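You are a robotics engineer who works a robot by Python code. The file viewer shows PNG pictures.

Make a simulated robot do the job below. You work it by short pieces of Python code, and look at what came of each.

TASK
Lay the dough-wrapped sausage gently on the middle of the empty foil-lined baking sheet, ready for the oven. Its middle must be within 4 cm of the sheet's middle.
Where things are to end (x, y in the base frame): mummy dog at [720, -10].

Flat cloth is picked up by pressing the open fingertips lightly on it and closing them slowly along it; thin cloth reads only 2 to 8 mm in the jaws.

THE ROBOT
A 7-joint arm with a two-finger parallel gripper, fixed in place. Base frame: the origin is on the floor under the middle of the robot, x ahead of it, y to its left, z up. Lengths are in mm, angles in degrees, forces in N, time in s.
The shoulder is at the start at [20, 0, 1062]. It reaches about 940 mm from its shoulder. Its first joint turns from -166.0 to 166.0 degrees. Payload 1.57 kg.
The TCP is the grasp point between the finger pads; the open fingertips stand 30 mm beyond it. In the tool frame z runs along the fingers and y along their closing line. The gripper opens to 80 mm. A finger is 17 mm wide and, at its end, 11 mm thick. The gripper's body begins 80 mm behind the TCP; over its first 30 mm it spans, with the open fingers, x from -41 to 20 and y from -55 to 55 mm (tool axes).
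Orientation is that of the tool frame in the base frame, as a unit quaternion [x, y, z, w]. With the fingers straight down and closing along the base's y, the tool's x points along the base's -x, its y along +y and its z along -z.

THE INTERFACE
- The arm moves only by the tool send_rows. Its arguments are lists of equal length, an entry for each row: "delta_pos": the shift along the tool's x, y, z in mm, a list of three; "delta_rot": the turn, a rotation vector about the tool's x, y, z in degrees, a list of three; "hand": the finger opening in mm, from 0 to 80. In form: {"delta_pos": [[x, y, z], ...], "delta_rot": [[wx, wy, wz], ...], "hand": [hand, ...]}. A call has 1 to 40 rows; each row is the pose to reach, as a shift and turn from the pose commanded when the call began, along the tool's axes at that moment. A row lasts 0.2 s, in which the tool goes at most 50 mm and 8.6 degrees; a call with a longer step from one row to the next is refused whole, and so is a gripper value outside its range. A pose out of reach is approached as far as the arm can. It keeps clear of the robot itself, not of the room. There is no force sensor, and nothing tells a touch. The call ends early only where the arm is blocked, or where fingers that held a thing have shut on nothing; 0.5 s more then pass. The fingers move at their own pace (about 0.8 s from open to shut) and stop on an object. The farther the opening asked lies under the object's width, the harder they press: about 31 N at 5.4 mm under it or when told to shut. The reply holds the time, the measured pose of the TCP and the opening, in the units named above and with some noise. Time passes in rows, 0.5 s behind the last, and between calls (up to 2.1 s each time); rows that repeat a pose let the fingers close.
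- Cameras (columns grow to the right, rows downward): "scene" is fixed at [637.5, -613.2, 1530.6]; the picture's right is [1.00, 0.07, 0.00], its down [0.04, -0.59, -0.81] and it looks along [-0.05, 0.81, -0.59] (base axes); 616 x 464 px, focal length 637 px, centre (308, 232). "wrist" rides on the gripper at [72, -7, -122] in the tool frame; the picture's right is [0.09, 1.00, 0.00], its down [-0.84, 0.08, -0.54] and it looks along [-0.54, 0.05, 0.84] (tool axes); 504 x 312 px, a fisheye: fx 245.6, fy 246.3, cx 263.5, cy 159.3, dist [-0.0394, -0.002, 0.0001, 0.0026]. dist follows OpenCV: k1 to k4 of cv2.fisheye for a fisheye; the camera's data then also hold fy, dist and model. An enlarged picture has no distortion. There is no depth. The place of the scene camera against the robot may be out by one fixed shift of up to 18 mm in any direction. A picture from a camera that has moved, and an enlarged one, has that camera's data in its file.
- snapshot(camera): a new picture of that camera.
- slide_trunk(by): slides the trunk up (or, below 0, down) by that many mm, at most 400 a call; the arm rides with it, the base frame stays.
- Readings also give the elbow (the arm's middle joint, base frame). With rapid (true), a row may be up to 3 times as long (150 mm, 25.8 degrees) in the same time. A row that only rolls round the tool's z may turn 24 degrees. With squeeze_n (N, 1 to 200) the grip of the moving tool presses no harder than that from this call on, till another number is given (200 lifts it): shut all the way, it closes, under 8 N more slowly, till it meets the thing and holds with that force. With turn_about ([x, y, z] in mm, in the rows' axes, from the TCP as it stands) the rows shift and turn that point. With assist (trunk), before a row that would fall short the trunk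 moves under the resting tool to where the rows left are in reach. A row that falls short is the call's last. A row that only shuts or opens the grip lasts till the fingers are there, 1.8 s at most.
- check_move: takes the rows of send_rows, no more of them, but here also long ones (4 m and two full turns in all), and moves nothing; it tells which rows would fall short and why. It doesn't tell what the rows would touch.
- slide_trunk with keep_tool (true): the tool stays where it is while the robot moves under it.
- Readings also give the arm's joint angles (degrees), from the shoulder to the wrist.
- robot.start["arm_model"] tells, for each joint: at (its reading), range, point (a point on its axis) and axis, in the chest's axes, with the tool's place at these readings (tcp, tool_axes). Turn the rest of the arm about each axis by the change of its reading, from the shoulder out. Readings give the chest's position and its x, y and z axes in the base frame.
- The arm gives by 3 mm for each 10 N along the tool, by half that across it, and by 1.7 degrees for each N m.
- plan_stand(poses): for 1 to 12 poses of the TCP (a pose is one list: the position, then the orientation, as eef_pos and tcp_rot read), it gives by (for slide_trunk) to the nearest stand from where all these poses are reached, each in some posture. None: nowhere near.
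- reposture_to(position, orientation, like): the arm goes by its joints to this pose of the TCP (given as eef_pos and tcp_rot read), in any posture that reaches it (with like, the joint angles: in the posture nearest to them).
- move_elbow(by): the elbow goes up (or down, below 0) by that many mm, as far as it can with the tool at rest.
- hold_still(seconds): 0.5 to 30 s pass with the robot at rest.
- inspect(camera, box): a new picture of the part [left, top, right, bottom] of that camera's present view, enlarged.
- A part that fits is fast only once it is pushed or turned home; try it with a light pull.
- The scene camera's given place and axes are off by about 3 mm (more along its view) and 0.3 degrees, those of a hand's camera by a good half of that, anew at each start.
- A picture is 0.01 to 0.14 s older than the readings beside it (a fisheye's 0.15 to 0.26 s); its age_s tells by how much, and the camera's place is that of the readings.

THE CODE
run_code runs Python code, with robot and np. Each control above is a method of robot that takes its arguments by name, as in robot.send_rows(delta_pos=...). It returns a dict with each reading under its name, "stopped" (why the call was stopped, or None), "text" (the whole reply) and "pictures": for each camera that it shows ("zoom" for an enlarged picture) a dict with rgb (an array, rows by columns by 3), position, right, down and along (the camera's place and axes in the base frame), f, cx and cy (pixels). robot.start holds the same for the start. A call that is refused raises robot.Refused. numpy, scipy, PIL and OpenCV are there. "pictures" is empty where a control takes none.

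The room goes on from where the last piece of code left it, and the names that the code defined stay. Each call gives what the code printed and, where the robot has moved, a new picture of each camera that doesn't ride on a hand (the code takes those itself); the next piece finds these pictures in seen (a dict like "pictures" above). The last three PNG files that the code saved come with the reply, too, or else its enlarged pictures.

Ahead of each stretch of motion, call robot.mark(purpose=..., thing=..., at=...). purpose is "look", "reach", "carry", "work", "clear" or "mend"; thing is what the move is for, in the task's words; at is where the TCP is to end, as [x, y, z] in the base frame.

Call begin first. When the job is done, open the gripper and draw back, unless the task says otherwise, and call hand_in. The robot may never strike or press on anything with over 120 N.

Request:
begin()

```text
The code runs in /workdir/runs/start0.
t: 0.0
eef_pos: [228.0, 372.1, 1128.3]
tcp_rot: [0.0, 1.0, 0.0, 0.0]
width: 79.9
joint angles: [-50.3, 7.4, 11.6, 98.6, -1.5, 74.2, 62.3]
elbow: [65.4, 67.1, 1415.2]
trunk travel left (down, up): [-77.0, 38.0]
chest position: [-0.2, -0.2, 1062.1]
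chest axes: [[1.0, 0.0, 0.0], [0.0, 1.0, 0.0], [0.0, 0.0, 1.0]]
at 0 s; pictures: scene
```

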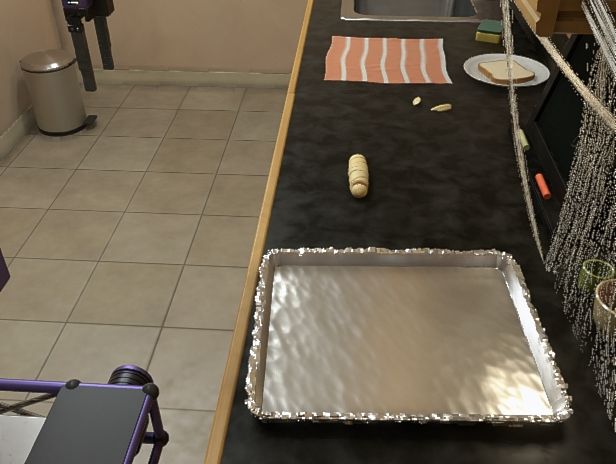

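```python
s=robot.start
print({k:v for k,v in s.items() if k not in('pictures','text')})
print(s['pictures'].keys())
for k,p in s['pictures'].items(): print(k,{a:b for a,b in p.items() if a!='rgb'})
from PIL import Image
z=robot.inspect(camera='scene',box=[310,135,410,215])
p=z['pictures']['zoom']; print({a:b for a,b in p.items() if a!='rgb'},p['rgb'].shape)
Z1=p
Image.fromarray(p['rgb']).save('z1.png')
w=robot.snapshot(camera='wrist')
W0=w['pictures']['wrist']; print({a:b for a,b in W0.items() if a!='rgb'})
Image.fromarray(W0['rgb']).resize((1008,624)).save('w0.png')
Image.fromarray(s['pictures']['scene']['rgb']).resize((1232,928)).save('s0.png')
```

```text
{'stopped': None, 't': 0.0, 'eef_pos': [228.0, 372.1, 1128.3], 'tcp_rot': [0.0, 1.0, 0.0, 0.0], 'width': 79.9, 'joint angles': [-50.3, 7.4, 11.6, 98.6, -1.5, 74.2, 62.3], 'elbow': [65.4, 67.1, 1415.2], 'trunk travel left (down, up)': [-77.0, 38.0], 'chest position': [-0.2, -0.2, 1062.1], 'chest axes': [[1.0, 0.0, 0.0], [0.0, 1.0, 0.0], [0.0, 0.0, 1.0]], 'arm_model': {'at': [-50.29, 7.36, 11.65, 98.61, -1.54, 74.19, 62.27], 'range': [[-164.0, 164.0], [-84.0, 118.0], [-147.0, 147.0], [2.0, 147.0], [-164.0, 164.0], [-115.0, 115.0], [-172.0, 172.0]], 'point': [[20.0, 0.0, -150.0], [20.0, 0.0, 0.0], [28.8, 10.6, 107.1], [66.2, 67.0, 352.5], [121.8, 170.6, 356.6], [228.3, 373.3, 291.8], [228.3, 373.3, 221.8]], 'axis': [[0.0, 0.0, -1.0], [-0.7693, 0.6389, 0.0], [0.0818, 0.0985, 0.9918], [-0.8814, 0.4717, 0.0259], [0.4477, 0.8516, -0.2725], [-0.8851, 0.4654, 0.0], [0.0, 0.0, -1.0]], 'slides': [False, False, False, False, False, False, False], 'tcp': [228.3, 373.3, 66.8], 'tool_axes': [[-1.0, 0.0, 0.0], [0.0, 1.0, 0.0], [0.0, 0.0, -1.0]]}}
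dict_keys(['scene', 'wrist'])
scene {'position': array([ 637.5, -613.2, 1530.6]), 'right': array([0.9977, 0.068 , 0.    ]), 'down': array([ 0.0401, -0.5884, -0.8076]), 'along': array([-0.0549,  0.8057, -0.5897]), 'f': 637.4, 'cx': 308.0, 'cy': 232.0, 'age_s': 0.034}
wrist {'position': array([ 156.1,  366.4, 1250.1]), 'right': array([-0.0919,  0.9958, -0.0012]), 'down': array([0.8373, 0.0779, 0.5411]), 'along': array([ 0.5389,  0.0487, -0.841 ]), 'f': 245.6, 'cx': 263.5, 'cy': 159.3, 'fy': 246.3, 'dist': array([-0.0394, -0.002 ,  0.0001,  0.0026]), 'model': 'fisheye', 'age_s': 0.193}
{'position': array([ 637.5, -613.2, 1530.6]), 'right': array([0.9977, 0.068 , 0.    ]), 'down': array([ 0.0401, -0.5884, -0.8076]), 'along': array([-0.0549,  0.8057, -0.5897]), 'f': 3697.0, 'cx': 6.4, 'cy': 562.6, 'age_s': 0.034} (464, 616, 3)
{'position': array([ 156.1,  366.4, 1250.1]), 'right': array([-0.0919,  0.9958, -0.0012]), 'down': array([0.8373, 0.0779, 0.5411]), 'along': array([ 0.5389,  0.0487, -0.841 ]), 'f': 245.6, 'cx': 263.5, 'cy': 159.3, 'fy': 246.3, 'dist': array([-0.0394, -0.002 ,  0.0001,  0.0026]), 'model': 'fisheye', 'age_s': 0.193}
at 0 s; pictures: z1.png, w0.png, s0.png
```

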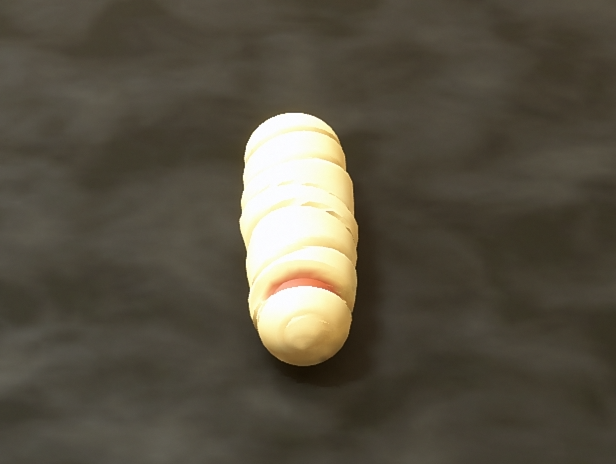

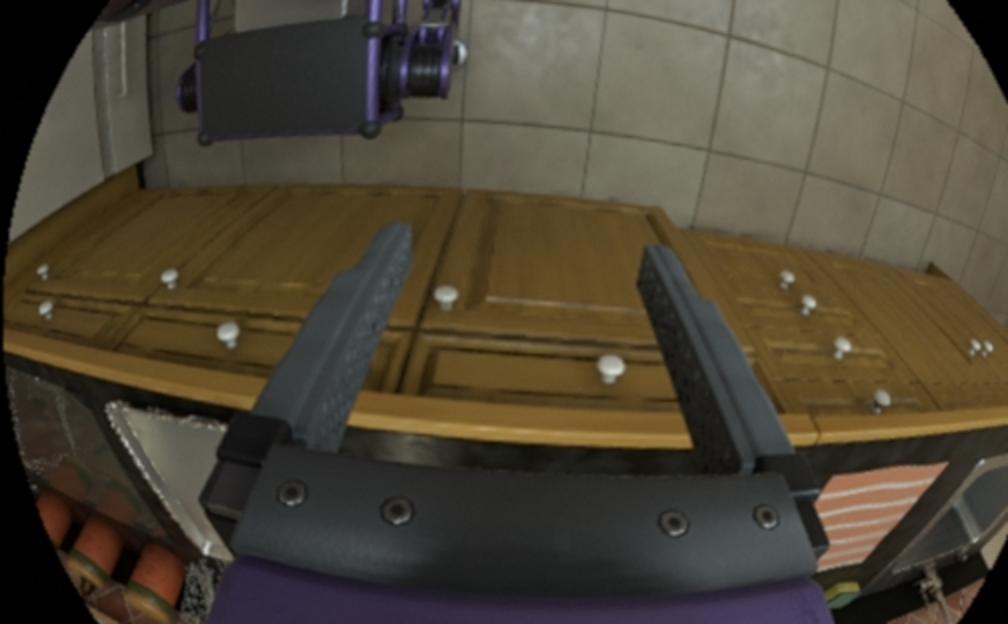

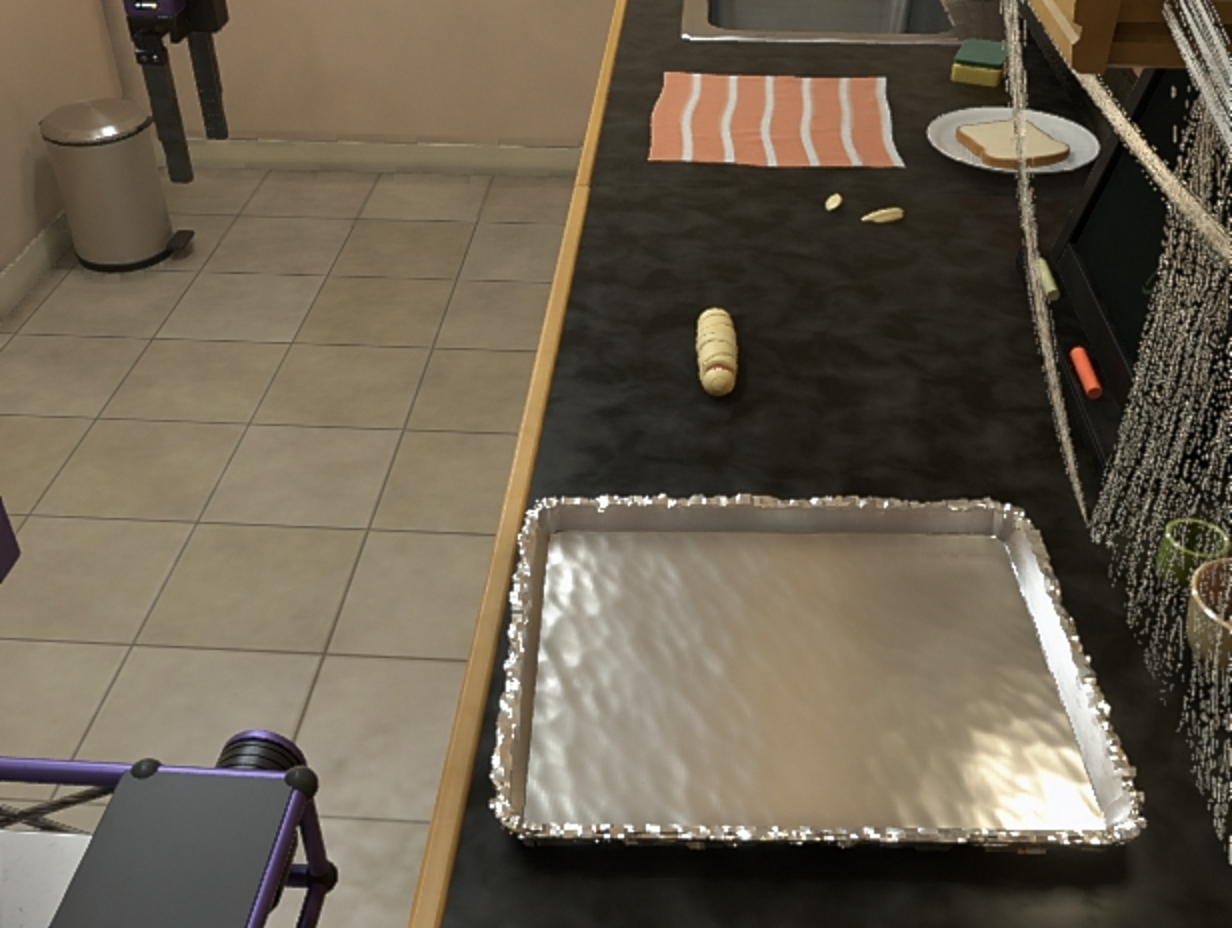

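```python
import cv2
from scipy.spatial.transform import Rotation as Rot
S0=s['pictures']['scene']
def ray(p,u,v):
    if p.get('model')=='fisheye':
        K=np.array([[p['f'],0,p['cx']],[0,p['fy'],p['cy']],[0,0,1]])
        xd=(u-p['cx'])/p['f']; yd=(v-p['cy'])/p['fy']; td=np.hypot(xd,yd); k=p['dist']; t=td
        for i in range(30):
            f=t*(1+k[0]*t**2+k[1]*t**4+k[2]*t**6+k[3]*t**8)-td
            df=1+3*k[0]*t**2+5*k[1]*t**4+7*k[2]*t**6+9*k[3]*t**8
            t-=f/df
        c=np.array([np.sin(t)*xd/td,np.sin(t)*yd/td,np.cos(t)])
    else:
        c=np.array([(u-p['cx'])/p['f'],(v-p['cy'])/p['f'],1.])
    d=c[0]*np.array(p['right'])+c[1]*np.array(p['down'])+c[2]*np.array(p['along'])
    return np.array(p['position'],float),d/np.linalg.norm(d)
def proj(p,X):
    d=np.array(X,float)-p['position']; c=np.array([d@p['right'],d@p['down'],d@p['along']])
    if p.get('model')=='fisheye':
        r=np.hypot(c[0],c[1]); t=np.arctan2(r,c[2]); k=p['dist']
        td=t*(1+k[0]*t**2+k[1]*t**4+k[2]*t**6+k[3]*t**8)
        return np.array([p['cx']+p['f']*td*c[0]/r,p['cy']+p['fy']*td*c[1]/r])
    return np.array([p['cx']+p['f']*c[0]/c[2],p['cy']+p['f']*c[1]/c[2]])
def onz(p,u,v,z):
    o,d=ray(p,u,v); return o+d*(z-o[2])/d[2]
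def tri(rs):
    A=np.zeros((3,3));b=np.zeros(3)
    for o,d in rs:
        M=np.eye(3)-np.outer(d,d);A+=M;b+=M@o
    X=np.linalg.solve(A,b)
    return X.round(1),[round(float(np.linalg.norm(np.cross(X-o,d))),1) for o,d in rs]
print('seam',tri([ray(S0,291,93),ray(W0,409,215)]))
print('towel far',tri([ray(S0,333,36),ray(W0,474,231.5)]))
print('sheet near-left',tri([ray(S0,250,414),ray(W0,55,202)]))
for zc in (850,880,900,920):
    print(zc,[onz(S0,u,v,zc).round() for u,v in [(275,266),(501,268),(261,418),(555,420),(358,176)]])
print(proj(S0,[228,372.1-45,1098.3]),proj(S0,[228,372.1+45,1098.3]))
z=robot.inspect(camera='scene',box=[30,0,170,105]);Zg=z['pictures']['zoom']
print(proj(Zg,[228,372.1-45,1098.3]),proj(Zg,[228,372.1+45,1098.3]))
z=robot.inspect(camera='scene',box=[400,0,616,300])
z=robot.inspect(camera='wrist',box=[0,160,160,312])
```

```text
seam (array([501.7, 746.7, 917.4]), [9.8, 9.8])
towel far (array([ 587.4, 1114.1,  927.6]), [6.7, 6.7])
sheet near-left (array([ 541.3, -151.4,  932.6]), [2.1, 2.1])
850 [array([525., 216., 850.]), array([905., 236., 850.]), array([541., -95., 850.]), array([920., -72., 850.]), array([664., 519., 850.])]
880 [array([530., 179., 880.]), array([893., 199., 880.]), array([ 545., -117.,  880.]), array([907., -96., 880.]), array([662., 469., 880.])]
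900 [array([533., 155., 900.]), array([885., 174., 900.]), array([ 548., -133.,  900.]), array([ 899., -112.,  900.]), array([662., 436., 900.])]
920 [array([537., 131., 920.]), array([877., 149., 920.]), array([ 551., -148.,  920.]), array([ 891., -128.,  920.]), array([661., 402., 920.])]
[95.77049754 96.16534036] [113.1880237  74.5816743]
[289.37687074 423.11897331] [366.01507885 328.14948814]
at 0 s; pictures: 004_zoom.png, 005_zoom.png, 006_zoom.png
```

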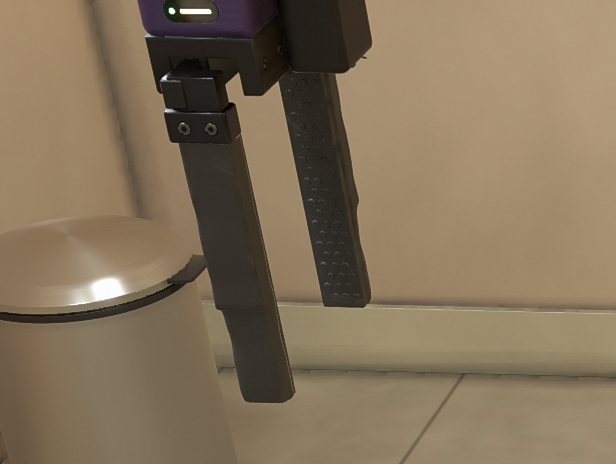

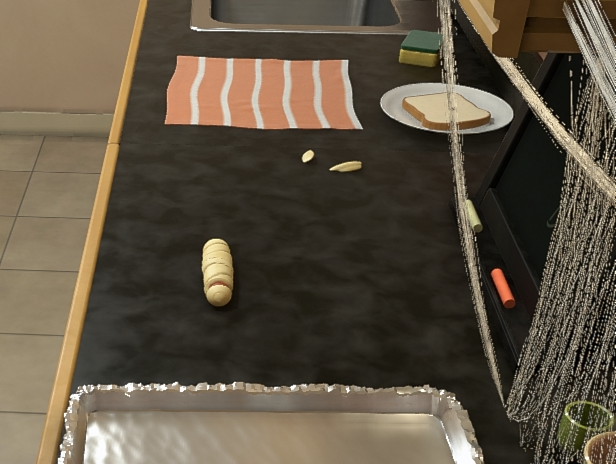

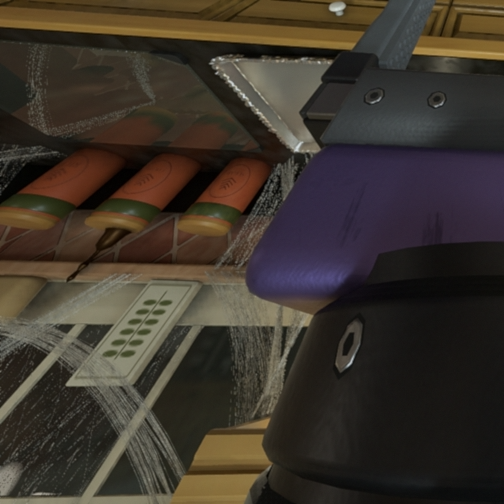

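```python
Zw=z['pictures']['zoom']
sh=7.4*S0['right']+8.7*S0['down']
def fix(p):
    q=dict(p); q['position']=np.array(p['position'])+sh; return q
print('cab',tri([ray(fix(S0),541,35),ray(Zw,207,430)]))
for x in (780,810,850,900):
    o,d=ray(fix(S0),538,35); X=o+d*(x-o[0])/d[0]; print(X.round(),proj(Zw,X).round())
print('seam',tri([ray(fix(S0),291,93),ray(W0,409,215)]))
print('towel far',tri([ray(fix(S0),333,36),ray(W0,474,231.5)]))
for zc in (925,930,935):
    print(onz(fix(Z1),304,318,zc).round(1),onz(fix(Z1),293,160,zc).round(1))
from scipy.interpolate import CubicSpline
cmd={'p':np.array(s['eef_pos'],float),'R':Rot.from_quat(s['tcp_rot'])}
def rows(P,Rs,H):
    R0=cmd['R'];p0=cmd['p']
    return dict(delta_pos=[R0.inv().apply(np.array(p)-p0).round(2).tolist() for p in P],
                delta_rot=[np.degrees((R0.inv()*r).as_rotvec()).round(3).tolist() for r in Rs],
                hand=[float(h) for h in H])
def go(P,Rs,H,**kw):
    r=robot.send_rows(**rows(P,Rs,H),**kw)
    cmd['p']=np.array(P[-1],float);cmd['R']=Rs[-1]
    print(r['text']); return r
Rd=Rot.from_quat([0,1,0,0])
def Ry(a): return Rd*Rot.from_rotvec([0,0,np.radians(a)])
def ease(n): t=np.arange(1,n+1)/n; return t*t*(3-2*t)
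e=ease(17)
p0=cmd['p'];p1=np.array([667,372,1030.]);pc=np.array([600,372,1120.])
P=[(1-t)**2*p0+2*t*(1-t)*pc+t*t*p1 for t in e];Rs=[Ry(90*t) for t in e];H=[80]*len(e)
print(np.linalg.norm(np.diff([p0]+P,axis=0),axis=1).round())
print(robot.check_move(**rows(P,Rs,H))['text'])
q=Ry(90).as_quat().tolist()
print(robot.plan_stand(poses=[[667,372,948]+q,[720,-10,950]+q,[720,-10,1050]+q,[667,372,1030]+q])['text'])
```

```text
cab (array([ 837.1,   35.3, 1300.5]), [3.5, 3.5])
[ 780. -152. 1367.] [-130.  603.]
[ 810.  -48. 1332.] [ 82. 499.]
[ 850.   90. 1286.] [263. 411.]
[ 900.  263. 1228.] [407. 341.]
seam (array([509.2, 755. , 907.1]), [7.4, 7.4])
towel far (array([ 595.2, 1127.3,  918. ]), [3.3, 3.3])
[670.6 331.1 925. ] [666.8 426.1 925. ]
[670.4 323.1 930. ] [666.6 417.4 930. ]
[670.2 315.2 935. ] [666.4 408.6 935. ]
[ 7. 21. 31. 39. 44. 46. 46. 43. 40. 35. 30. 24. 19. 15. 11.  7.  2.]
would fall short: row 11, 12, 13, 14, 15, 16, 17 (row 11: the arm is stretched; short by 31.0 mm and 7.0 degrees; no clear posture reaches the last pose from here; it does with the tool turned by [21.0, -21.0, 0.0] degrees about the base axes; with assist the robot looks for a place from which the rows are in reach)
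by: None
at 0 s; pictures: scene
```

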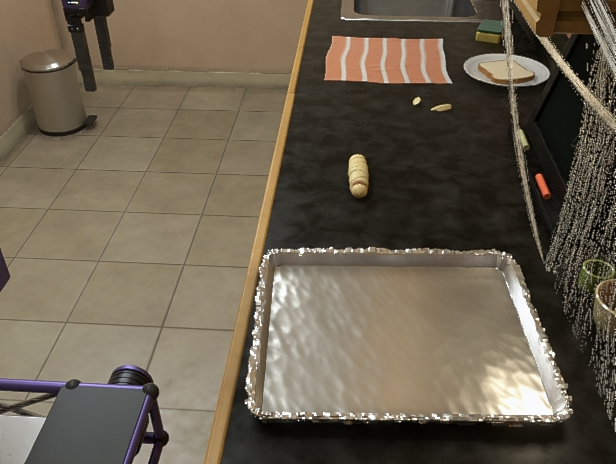

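```python
def ori(az,tilt,side=0):
    # fingers point down, leaning by tilt toward azimuth az; closing line level; camera on top
    a=np.radians(az);t=np.radians(tilt)
    h=np.array([np.cos(a),np.sin(a),0]);up=np.array([0,0,1.])
    zt=h*np.sin(t)-up*np.cos(t); xt=h*np.cos(t)+up*np.sin(t); yt=np.cross(zt,xt)
    return Rot.from_rotvec(-h*np.radians(side))*Rot.from_matrix(np.c_[xt,yt,zt])
am=s['arm_model']
def fk(q):
    pts=[np.array(p,float) for p in am['point']]+[np.array(am['tcp'],float)]
    ax=[np.array(a,float)/np.linalg.norm(a) for a in am['axis']]
    R=Rot.from_matrix(np.array(am['tool_axes']).T)
    for i in range(7):
        r=Rot.from_rotvec(ax[i]*np.radians(q[i]-am['at'][i]))
        for j in range(i+1,8): pts[j]=pts[i]+r.apply(pts[j]-pts[i])
        for j in range(i+1,7): ax[j]=r.apply(ax[j])
        R=r*R
    return pts,R
for j4 in (2,10,20,30,40,50):
    q=list(am['at']);q[3]=j4;pts,_=fk(q);print(j4,np.linalg.norm(pts[5]-pts[1]).round(1))
from scipy.spatial.transform import Slerp
for tilt in (30,35,40,45,50):
    R=ori(92,tilt); zt=R.apply([0,0,1])
    g=np.array([668,370,931.])-zt*20
    pre=g-zt*40+np.array([0,0,40])
    print(tilt,[np.linalg.norm(p-zt*225-np.array([20,0,1062])).round() for p in (pre,g)],pre.round(),g.round())
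    sl=Slerp([0,1],Rot.concatenate([Rd,R]))
    e=ease(20);pc=np.array([560,330,1110.])
    P=[(1-t)**2*p0+2*t*(1-t)*pc+t*t*pre for t in e]+[g];Rs=[sl(t) for t in e]+[R]
    print(robot.check_move(**rows(P,Rs,[80]*len(P)))['text'])
```

```text
2 711.1
10 713.5
20 711.7
30 704.4
40 691.8
50 673.9
30 [np.float64(709.0), np.float64(702.0)] [ 669.  340. 1023.] [668. 360. 948.]
every row is in reach
35 [np.float64(700.0), np.float64(696.0)] [ 669.  336. 1020.] [668. 359. 947.]
every row is in reach
40 [np.float64(692.0), np.float64(690.0)] [ 669.  331. 1017.] [668. 357. 946.]
every row is in reach
45 [np.float64(685.0), np.float64(684.0)] [ 669.  328. 1013.] [668. 356. 945.]
every row is in reach
50 [np.float64(679.0), np.float64(680.0)] [ 670.  324. 1010.] [669. 355. 944.]
every row is in reach
at 0 s; pictures: scene
```

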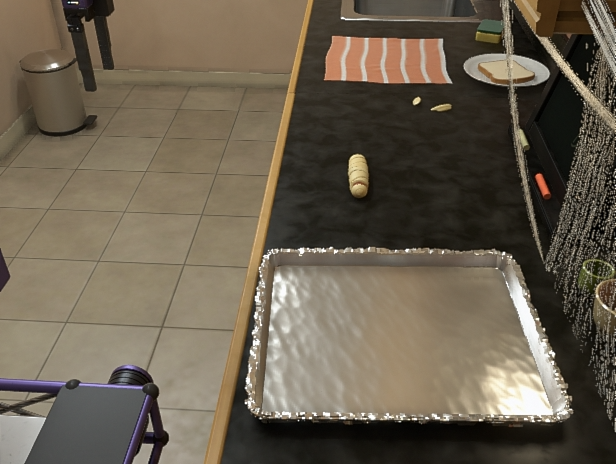

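```python
R=ori(92,40); zt=R.apply([0,0,1])
pre=np.array([669,331,1012.])
sl=Slerp([0,1],Rot.concatenate([Rd,R]))
e=ease(19);pc=np.array([560,320,1120.])
P=[(1-t)**2*p0+2*t*(1-t)*pc+t*t*pre for t in e];Rs=[sl(t) for t in e]
print(np.linalg.norm(np.diff([p0]+P,axis=0),axis=1).max(),max(np.degrees((a.inv()*b).magnitude()) for a,b in zip(Rs,Rs[1:])))
c=robot.check_move(**rows(P,Rs,[80]*len(P)))['text'];print(c)
if 'every row' in c:
    robot.mark(purpose='reach',thing='dough-wrapped sausage',at=pre.tolist())
    r=go(P,Rs,[80]*len(P))
    W1=robot.snapshot(camera='wrist')['pictures']['wrist']
    Image.fromarray(W1['rgb']).resize((1008,624),Image.BICUBIC).save('w1.png')
    print({a:b for a,b in W1.items() if a!='rgb'})
```

```text
39.25740608642197 7.4885612548249485
every row is in reach
t: 4.2
eef_pos: [668.9, 331.6, 1010.1]
tcp_rot: [0.652, 0.676, 0.239, -0.247]
width: 79.9
joint angles: [-15.8, 59.9, 0.3, 40.7, 40.6, 72.8, 93.8]
elbow: [336.7, 92.6, 1209.2]
joints allow a turn about the tool's z of: [80.0, -280.0]
trunk travel left (down, up): [-77.0, 38.0]
chest position: [-0.3, -0.3, 1062.1]
chest axes: [[1.0, 0.0, 0.0001], [0.0, 1.0, 0.0001], [-0.0001, -0.0001, 1.0]]
{'position': array([ 663. ,  308.1, 1149.2]), 'right': array([0.9928, 0.104 , 0.06  ]), 'down': array([ 0.1108, -0.9859, -0.1256]), 'along': array([ 0.0461,  0.1314, -0.9903]), 'f': 245.6, 'cx': 263.5, 'cy': 159.3, 'fy': 246.3, 'dist': array([-0.0394, -0.002 ,  0.0001,  0.0026]), 'model': 'fisheye', 'age_s': 0.209}
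at 4 s; pictures: scene, w1.png
```

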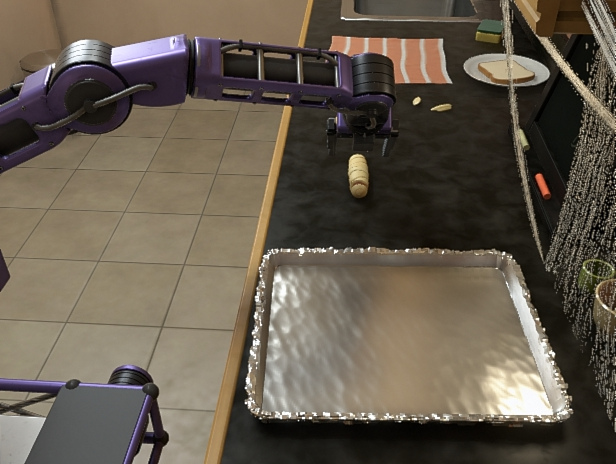

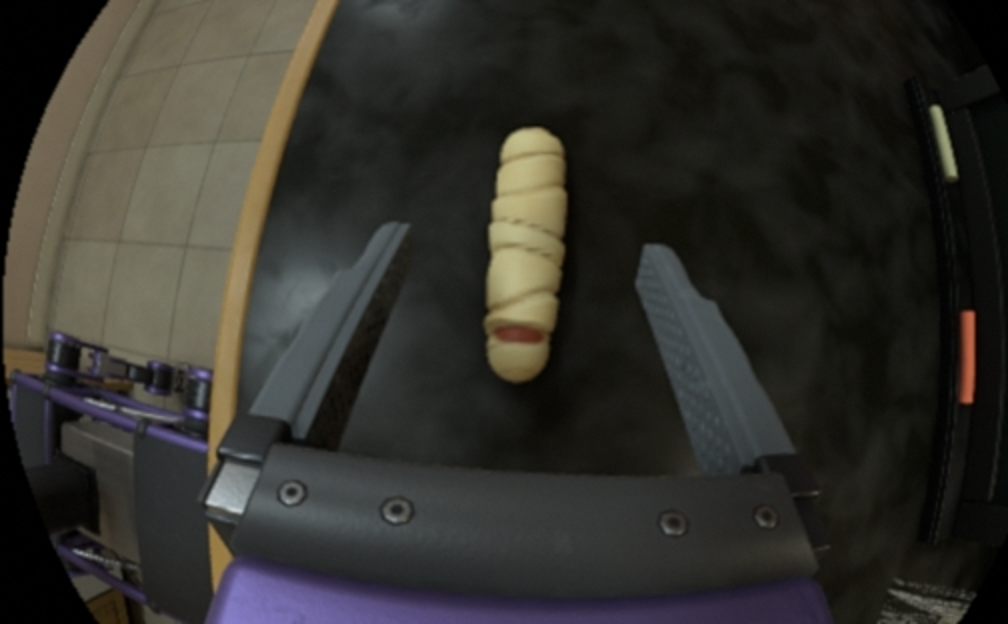

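```python
Zw1=robot.inspect(camera='wrist',box=[180,45,345,210])['pictures']['zoom']
print({a:b for a,b in Zw1.items() if a!='rgb'},Zw1['rgb'].shape)
zz=robot.inspect(camera='scene',box=[300,115,420,205]);Zs1=zz['pictures']['zoom']
print(zz['text'])
Image.fromarray(Zw1['rgb']).resize((1008,1008),Image.BICUBIC).save('zw1.png')
Image.fromarray(Zs1['rgb']).resize((1232,928),Image.BICUBIC).save('zs1.png')
Rm=Rot.from_quat(r['tcp_rot']);pm=np.array(r['eef_pos'])
for y in (-40,40):
    for x in (-8.5,8.5):
        X=pm+Rm.apply([x,y,30]);print(x,y,X.round(1),(proj(fix(Zs1),X)*2).round(),(proj(Zw1,X)*2).round())
print('chalk',tri([ray(fix(S0),543,186),ray(W1,483.5,178.5)]))
print('face',tri([ray(fix(Z1),304,284),ray(W1,259,167)]))
```

```text
{'position': array([ 663. ,  308.1, 1149.2]), 'right': array([0.9928, 0.104 , 0.06  ]), 'down': array([ 0.1108, -0.9859, -0.1256]), 'along': array([ 0.0461,  0.1314, -0.9903]), 'f': 655.1, 'cx': 255.1, 'cy': 354.4, 'age_s': 0.209} (504, 504, 3)
5.13 times; it has an f, cx and cy of its own
-8.5 -40 [628.5 343.  981.7] [373. 436.] [195. 575.]
8.5 -40 [628.  356.  992.6] [374. 340.] [189. 451.]
-8.5 40 [708.4 345.9 981.7] [853. 443.] [806. 624.]
8.5 40 [708.  358.9 992.7] [852. 347.] [835. 505.]
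chalk (array([986.3, 344.9, 935.9]), [1.8, 1.8])
face (array([669.8, 329. , 938.3]), [0.2, 0.2])
at 4 s; pictures: zw1.png, zs1.png
```

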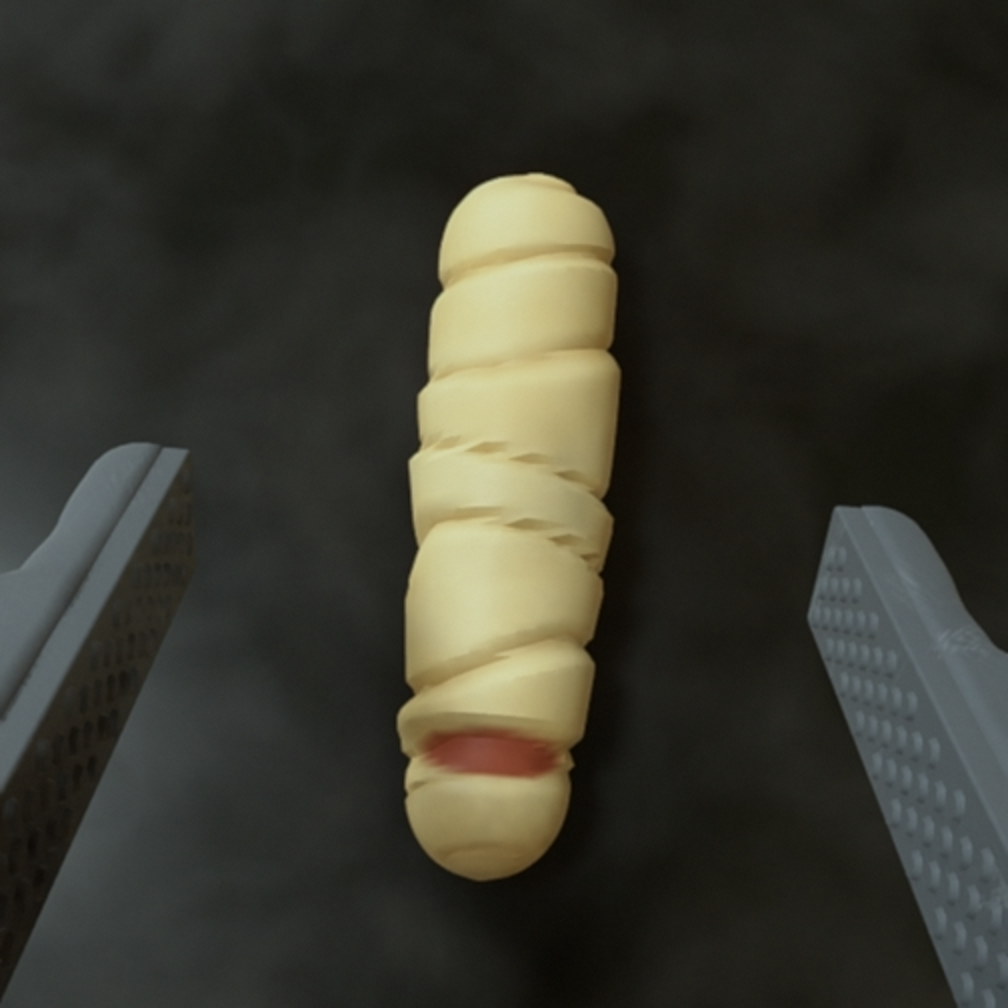

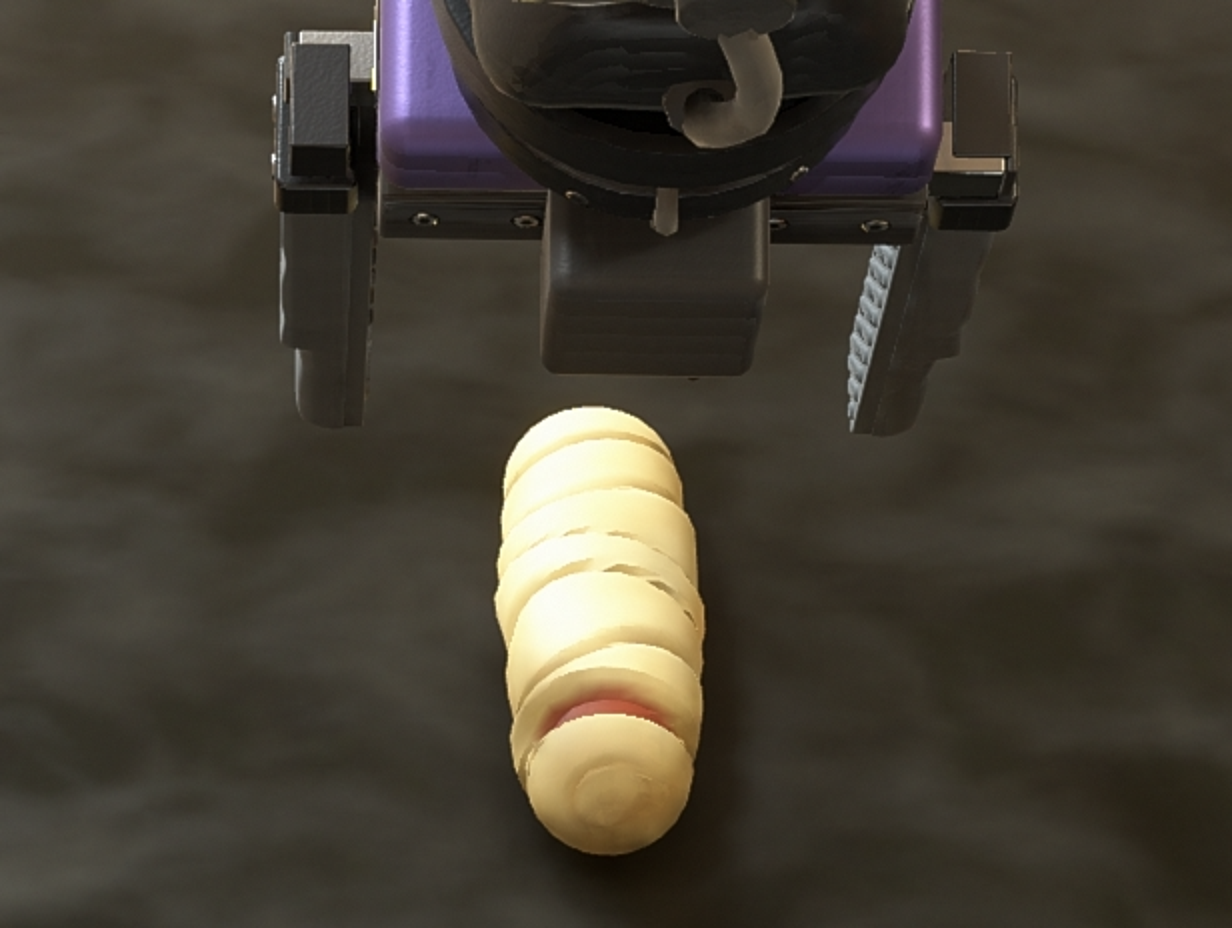

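```python
sh=8.5*S0['right']+10.2*S0['down']
def T(a,b): return tri([ray(Zw1,a[0]/2,a[1]/2),ray(fix(Zs1),b[0]/2,b[1]/2)])
print('nub',T((483,880),(612,795)))
print('g1',T((527,255),(590,440)))
print('g2',T((520,360),(595,489)))
print('notch',T((523,523),(612,567)))
print('notch2',T((487,447),(578,531)))
print('notch3',T((562,540),(655,574)))
for zc in (922,926,930):
    a=onz(Zw1,483/2,880/2,zc);b=onz(Zw1,530/2,174/2,zc)
    l=onz(Zw1,410/2,490/2,zc);rr=onz(Zw1,612/2,520/2,zc)
    l2=onz(Zw1,405/2,620/2,zc);r2=onz(Zw1,597/2,630/2,zc)
    print(zc,a.round(1),b.round(1),((a+b)/2).round(1),np.degrees(np.arctan2(*(b-a)[1::-1])).round(1),l.round(1),rr.round(1),l2.round(1),r2.round(1))
A=robot.inspect(camera='scene',box=[380,80,480,130])['pictures']['zoom']
for u,v in [(416,101),(442,107),(291,93),(501,268),(275,266),(505,252)]:
    X=onz(fix(S0),u,v,911);print(X.round(),proj(W1,X).round(),proj(W0,X).round())
B=robot.inspect(camera='wrist',box=[60,0,240,180])['pictures']['zoom']
C=robot.inspect(camera='scene',box=[230,230,590,450])['pictures']['zoom']
D=robot.inspect(camera='scene',box=[230,110,390,230])['pictures']['zoom']
Image.fromarray(B['rgb']).resize((1008,1008),Image.BICUBIC).save('b.png')
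Image.fromarray(C['rgb']).resize((1232,928),Image.BICUBIC).save('c.png')
Image.fromarray(D['rgb']).resize((1232,928),Image.BICUBIC).save('d.png')
```

```text
nub (array([671.8, 308.2, 932.8]), [0.2, 0.2])
g1 (array([667.4, 412.1, 941.7]), [0.1, 0.1])
g2 (array([668.2, 393.4, 942.4]), [0.0, 0.0])
notch (array([671.4, 365.9, 942.8]), [0.1, 0.1])
notch2 (array([664.9, 377.8, 942.8]), [0.5, 0.5])
notch3 (array([678.4, 363.8, 942.9]), [0.3, 0.3])
922 [672.  308.2 922. ] [666.8 437.8 922. ] [669.4 373.  922. ] 92.3 [651.7 375.3 922. ] [688.2 374.2 922. ] [653.5 351.8 922. ] [687.4 354.  922. ]
926 [671.9 308.2 926. ] [666.8 435.5 926. ] [669.3 371.8 926. ] 92.3 [651.9 374.1 926. ] [687.7 373.1 926. ] [653.7 351.1 926. ] [687.  353.2 926. ]
930 [671.7 308.2 930. ] [666.7 433.2 930. ] [669.2 370.7 930. ] 92.3 [652.1 372.9 930. ] [687.3 371.9 930. ] [653.9 350.3 930. ] [686.6 352.4 930. ]
[799. 735. 911.] [353. -46.] [362. 282.]
[855. 707. 911.] [383. -29.] [348. 290.]
[513. 759. 911.] [202. -69.] [412. 220.]
[886. 145. 911.] [406. 322.] [174. 287.]
[546. 126. 911.] [137. 325.] [140. 215.]
[900. 185. 911.] [421. 294.] [187. 291.]
at 4 s; pictures: b.png, c.png, d.png
```

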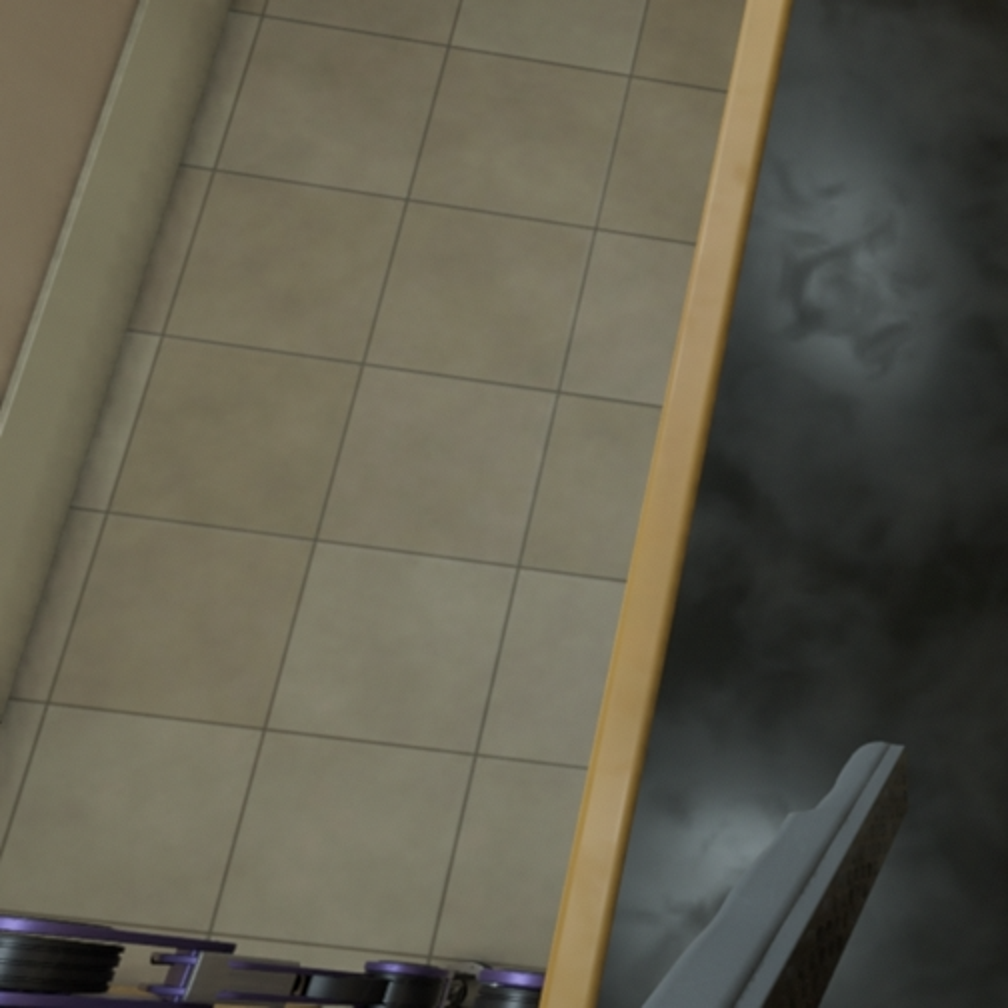

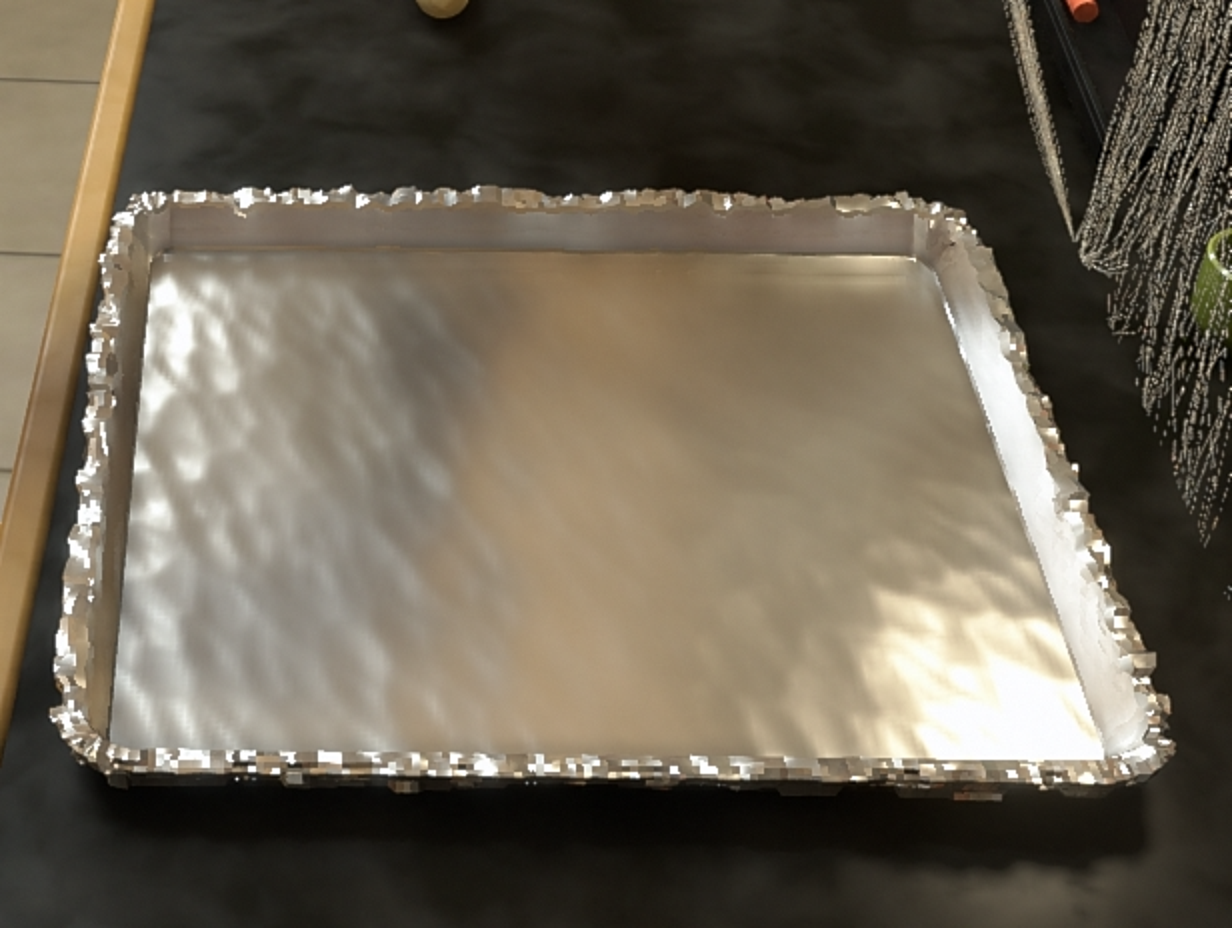

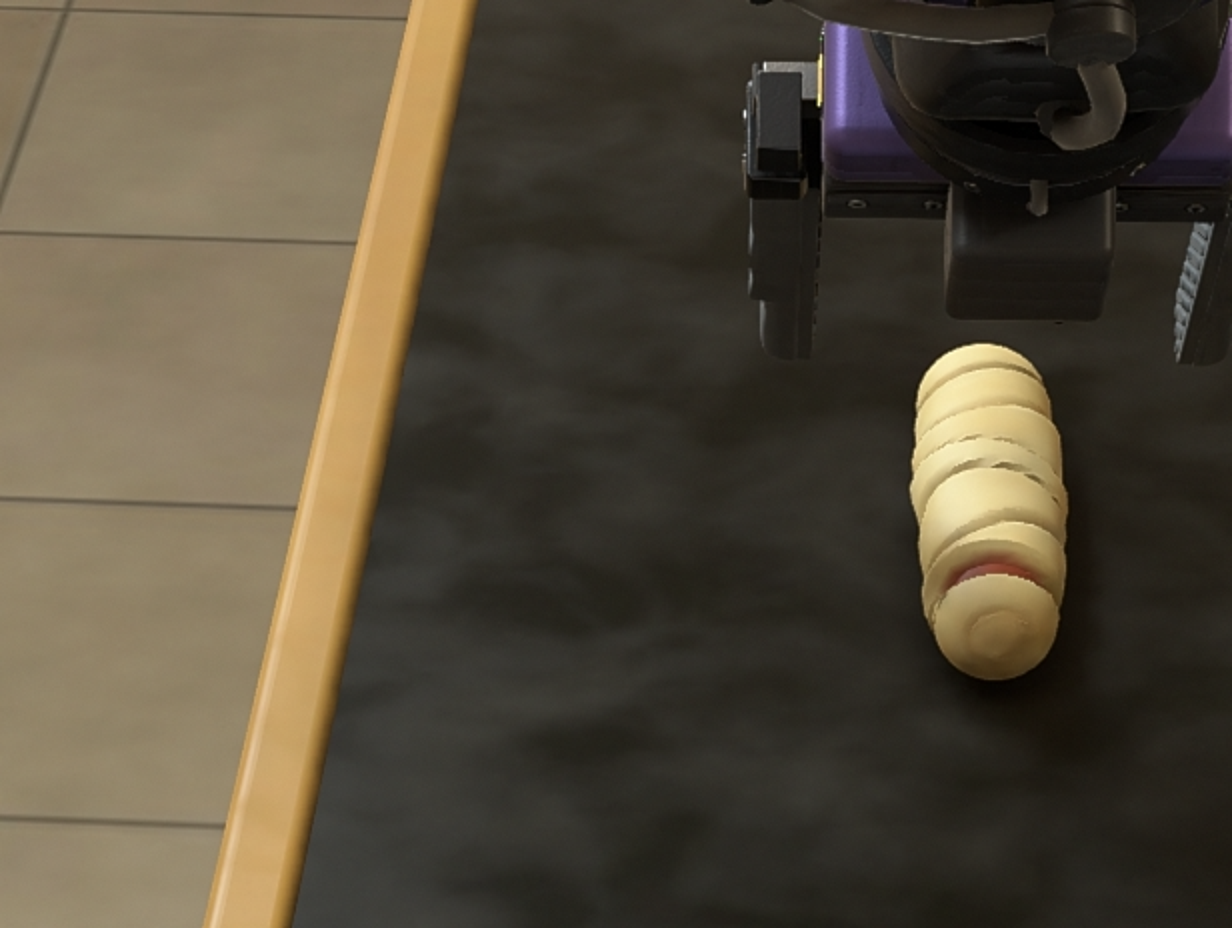

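```python
def edge(prof):
    prof=np.array(prof,float); d=np.clip(-np.diff(prof),0,None); i=d.argmax(); lo=max(i-2,0); w=d[lo:i+3]
    return (w*(np.arange(lo,lo+len(w))+1.0)).sum()/w.sum()
pts={}
pts['W0']=(W0,[(u+.5,210+edge(W0['rgb'][210:232,u,0])) for u in (200,230,260,290,320)])
pts['B']=(B,[(280+edge(B['rgb'][v,280:420,0].astype(float)-B['rgb'][v,280:420,2]),v+.5) for v in (50,150,250,350,450)])
pts['D']=(fix(D),[(130+edge(D['rgb'][v,130:260,0]),v+.5) for v in (50,150,250,350,450)])
for zc in (908,914,920):
    print(zc)
    for k,(p,uv) in pts.items(): print(' ',k,[tuple(onz(p,u,v,zc)[:2].round(1).tolist()) for u,v in uv])
for zf in (914,918):
    print('floor',zf,[onz(fix(C),u/2,v/2,zf)[:2].round() for u,v in [(152,252),(930,258),(110,745),(1103,755)]])
for zf in (938,942,946):
    q=np.array([onz(fix(C),u/2,v/2,zf)[:2] for u,v in [(118,197),(965,205),(62,762),(1180,772)]]);print('rim',zf,q.round().tolist(),q.mean(0).round())
```

```text
908
  W0 [(523.4, 270.2), (524.0, 332.6), (525.2, 393.9), (524.2, 455.7), (525.6, 520.9)]
  B [(522.5, 638.4), (522.1, 547.5), (522.1, 464.2), (521.7, 387.5), (521.3, 316.6)]
  D [(522.6, 612.3), (522.7, 497.6), (522.8, 397.4), (522.7, 309.2), (522.2, 231.0)]
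914
  W0 [(517.0, 271.9), (517.5, 333.2), (518.7, 393.4), (517.7, 454.2), (519.1, 518.2)]
  B [(526.0, 630.2), (525.6, 541.5), (525.6, 460.3), (525.2, 385.5), (524.8, 316.4)]
  D [(523.8, 600.3), (523.9, 486.7), (524.0, 387.5), (523.9, 300.1), (523.5, 222.7)]
920
  W0 [(510.5, 273.6), (511.1, 333.8), (512.2, 392.9), (511.3, 452.6), (512.6, 515.5)]
  B [(529.5, 622.0), (529.1, 535.6), (529.1, 456.4), (528.7, 383.5), (528.3, 316.2)]
  D [(525.0, 588.3), (525.1, 475.8), (525.2, 377.6), (525.1, 291.1), (524.7, 214.4)]
floor 914 [array([545., 121.]), array([886., 140.]), array([ 560., -144.]), array([ 898., -126.])]
floor 918 [array([546., 116.]), array([885., 135.]), array([ 561., -148.]), array([ 896., -129.])]
rim 938 [[530.0, 129.0], [898.0, 148.0], [549.0, -171.0], [911.0, -150.0]] [722. -11.]
rim 942 [[531.0, 124.0], [897.0, 143.0], [550.0, -174.0], [909.0, -153.0]] [722. -15.]
rim 946 [[532.0, 119.0], [895.0, 138.0], [550.0, -177.0], [908.0, -157.0]] [721. -19.]
at 4 s; pictures: none, as the robot has not moved
```

```python
g=np.array([670,356.7,946.]);Rg=ori(92.3,40)
robot.mark(purpose='reach',thing='dough-wrapped sausage',at=g.tolist())
e=ease(7);a=cmd['p'].copy();sl=Slerp([0,1],Rot.concatenate([cmd['R'],Rg]))
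r=go([a+(g-a)*t for t in e],[sl(t) for t in e],[76,72,68,64,60,56,56])
W2=robot.snapshot(camera='wrist')['pictures']['wrist']
Image.fromarray(W2['rgb']).resize((1008,624),Image.BICUBIC).save('w2.png')
Zw2=robot.inspect(camera='wrist',box=[140,15,390,265])['pictures']['zoom']
Image.fromarray(Zw2['rgb']).resize((1008,1008),Image.BICUBIC).save('zw2.png')
```

```text
t: 5.9
eef_pos: [670.1, 358.6, 945.2]
tcp_rot: [0.652, 0.676, 0.238, -0.248]
width: 56.1
joint angles: [-17.7, 65.8, 1.1, 39.7, 40.9, 67.7, 92.3]
elbow: [349.1, 105.6, 1176.8]
joints allow a turn about the tool's z of: [80.0, -280.0]
trunk travel left (down, up): [-77.0, 38.0]
chest position: [-0.1, -0.1, 1062.1]
chest axes: [[1.0, 0.0, -0.0001], [0.0, 1.0, -0.0001], [0.0001, 0.0001, 1.0]]
at 6 s; pictures: scene, w2.png, zw2.png
```

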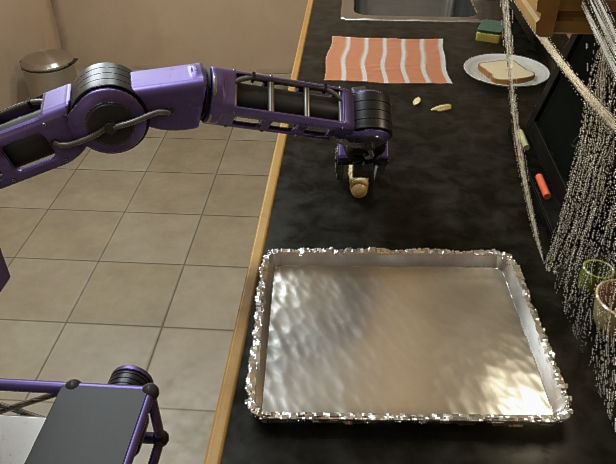

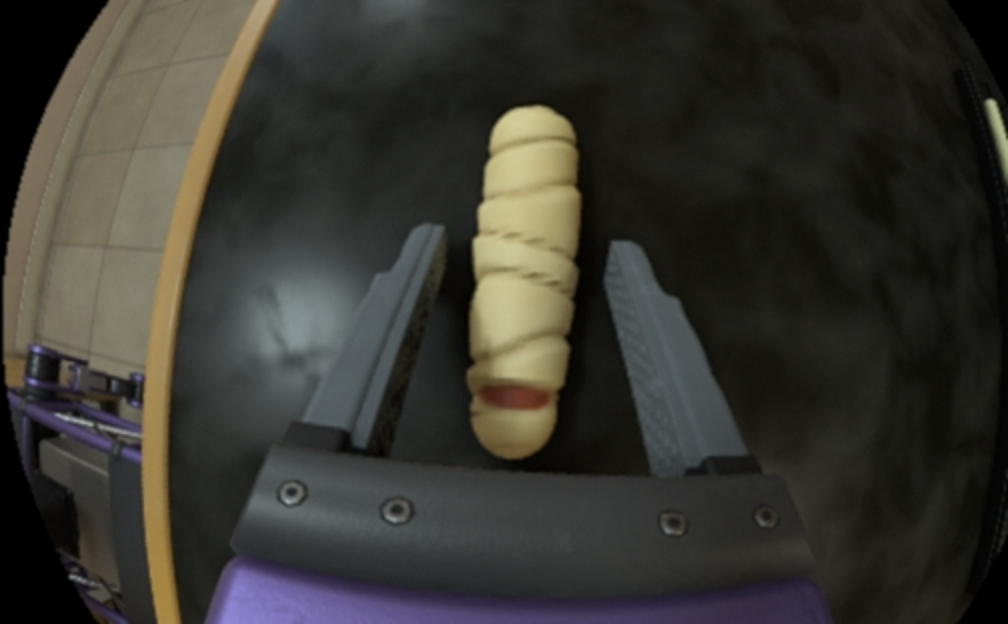

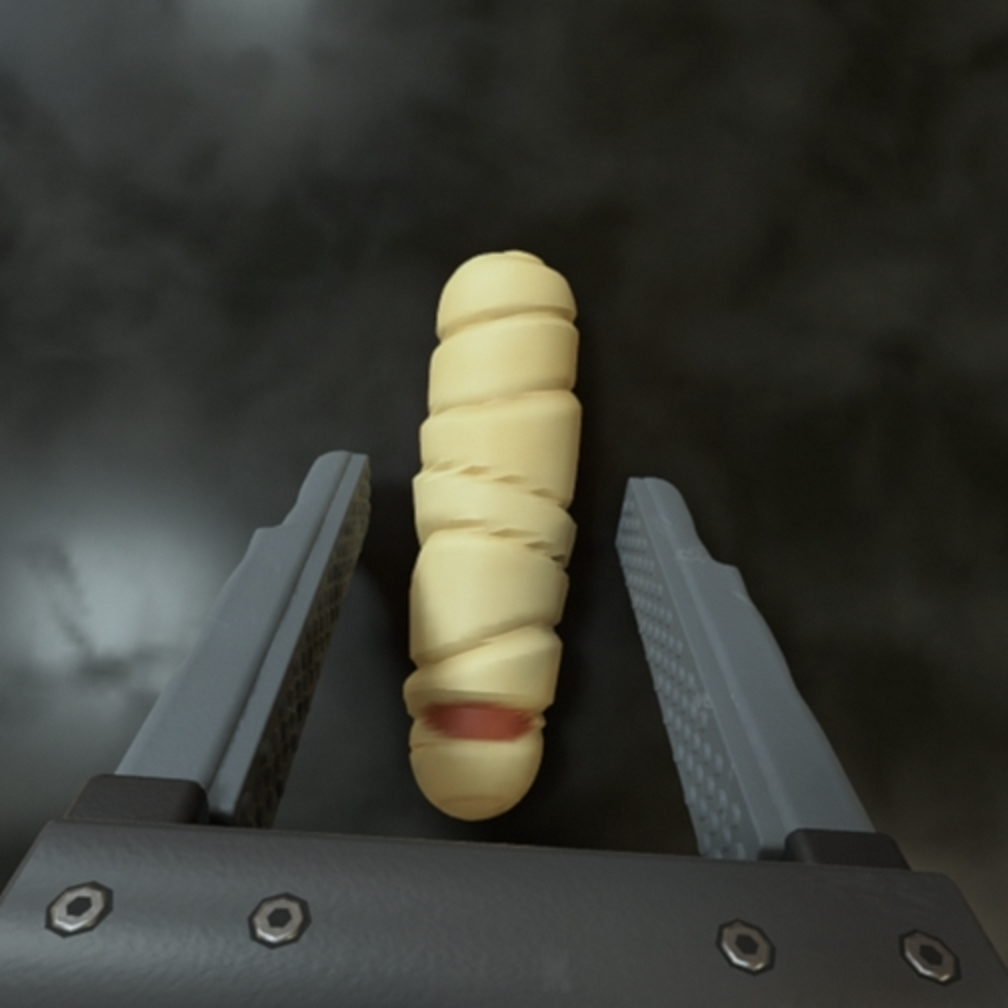

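```python
for zc in (924,928,932):
    print(zc,onz(Zw2,470/2,820/2,zc).round(1),onz(Zw2,510/2,251/2,zc).round(1))
robot.mark(purpose='reach',thing='dough-wrapped sausage',at=g.tolist())
r=go([g],[Rg],[0],squeeze_n=5)
o=robot.inspect(camera='wrist',box=[140,15,390,265]);Zw3=o['pictures']['zoom'];print(o['text'])
Image.fromarray(Zw3['rgb']).resize((1008,1008),Image.BICUBIC).save('zw3.png')
rg=r
```

```text
924 [671.  309.3 924. ] [666.  436.6 924. ]
928 [670.8 309.9 928. ] [666.  434.1 928. ]
932 [670.6 310.5 932. ] [665.9 431.6 932. ]
t: 8.3
eef_pos: [670.1, 358.5, 945.6]
tcp_rot: [0.651, 0.676, 0.239, -0.248]
width: 27.8
joint angles: [-17.7, 65.7, 1.1, 39.8, 40.9, 67.7, 92.2]
elbow: [346.3, 105.8, 1176.1]
joints allow a turn about the tool's z of: [80.0, -280.0]
trunk travel left (down, up): [-77.0, 38.0]
chest position: [-0.2, -0.2, 1062.1]
chest axes: [[1.0, 0.0, 0.0], [0.0, 1.0, 0.0], [0.0, 0.0, 1.0]]
1.53 times; it has an f, cx and cy of its own
at 8 s; pictures: scene, zw3.png
```

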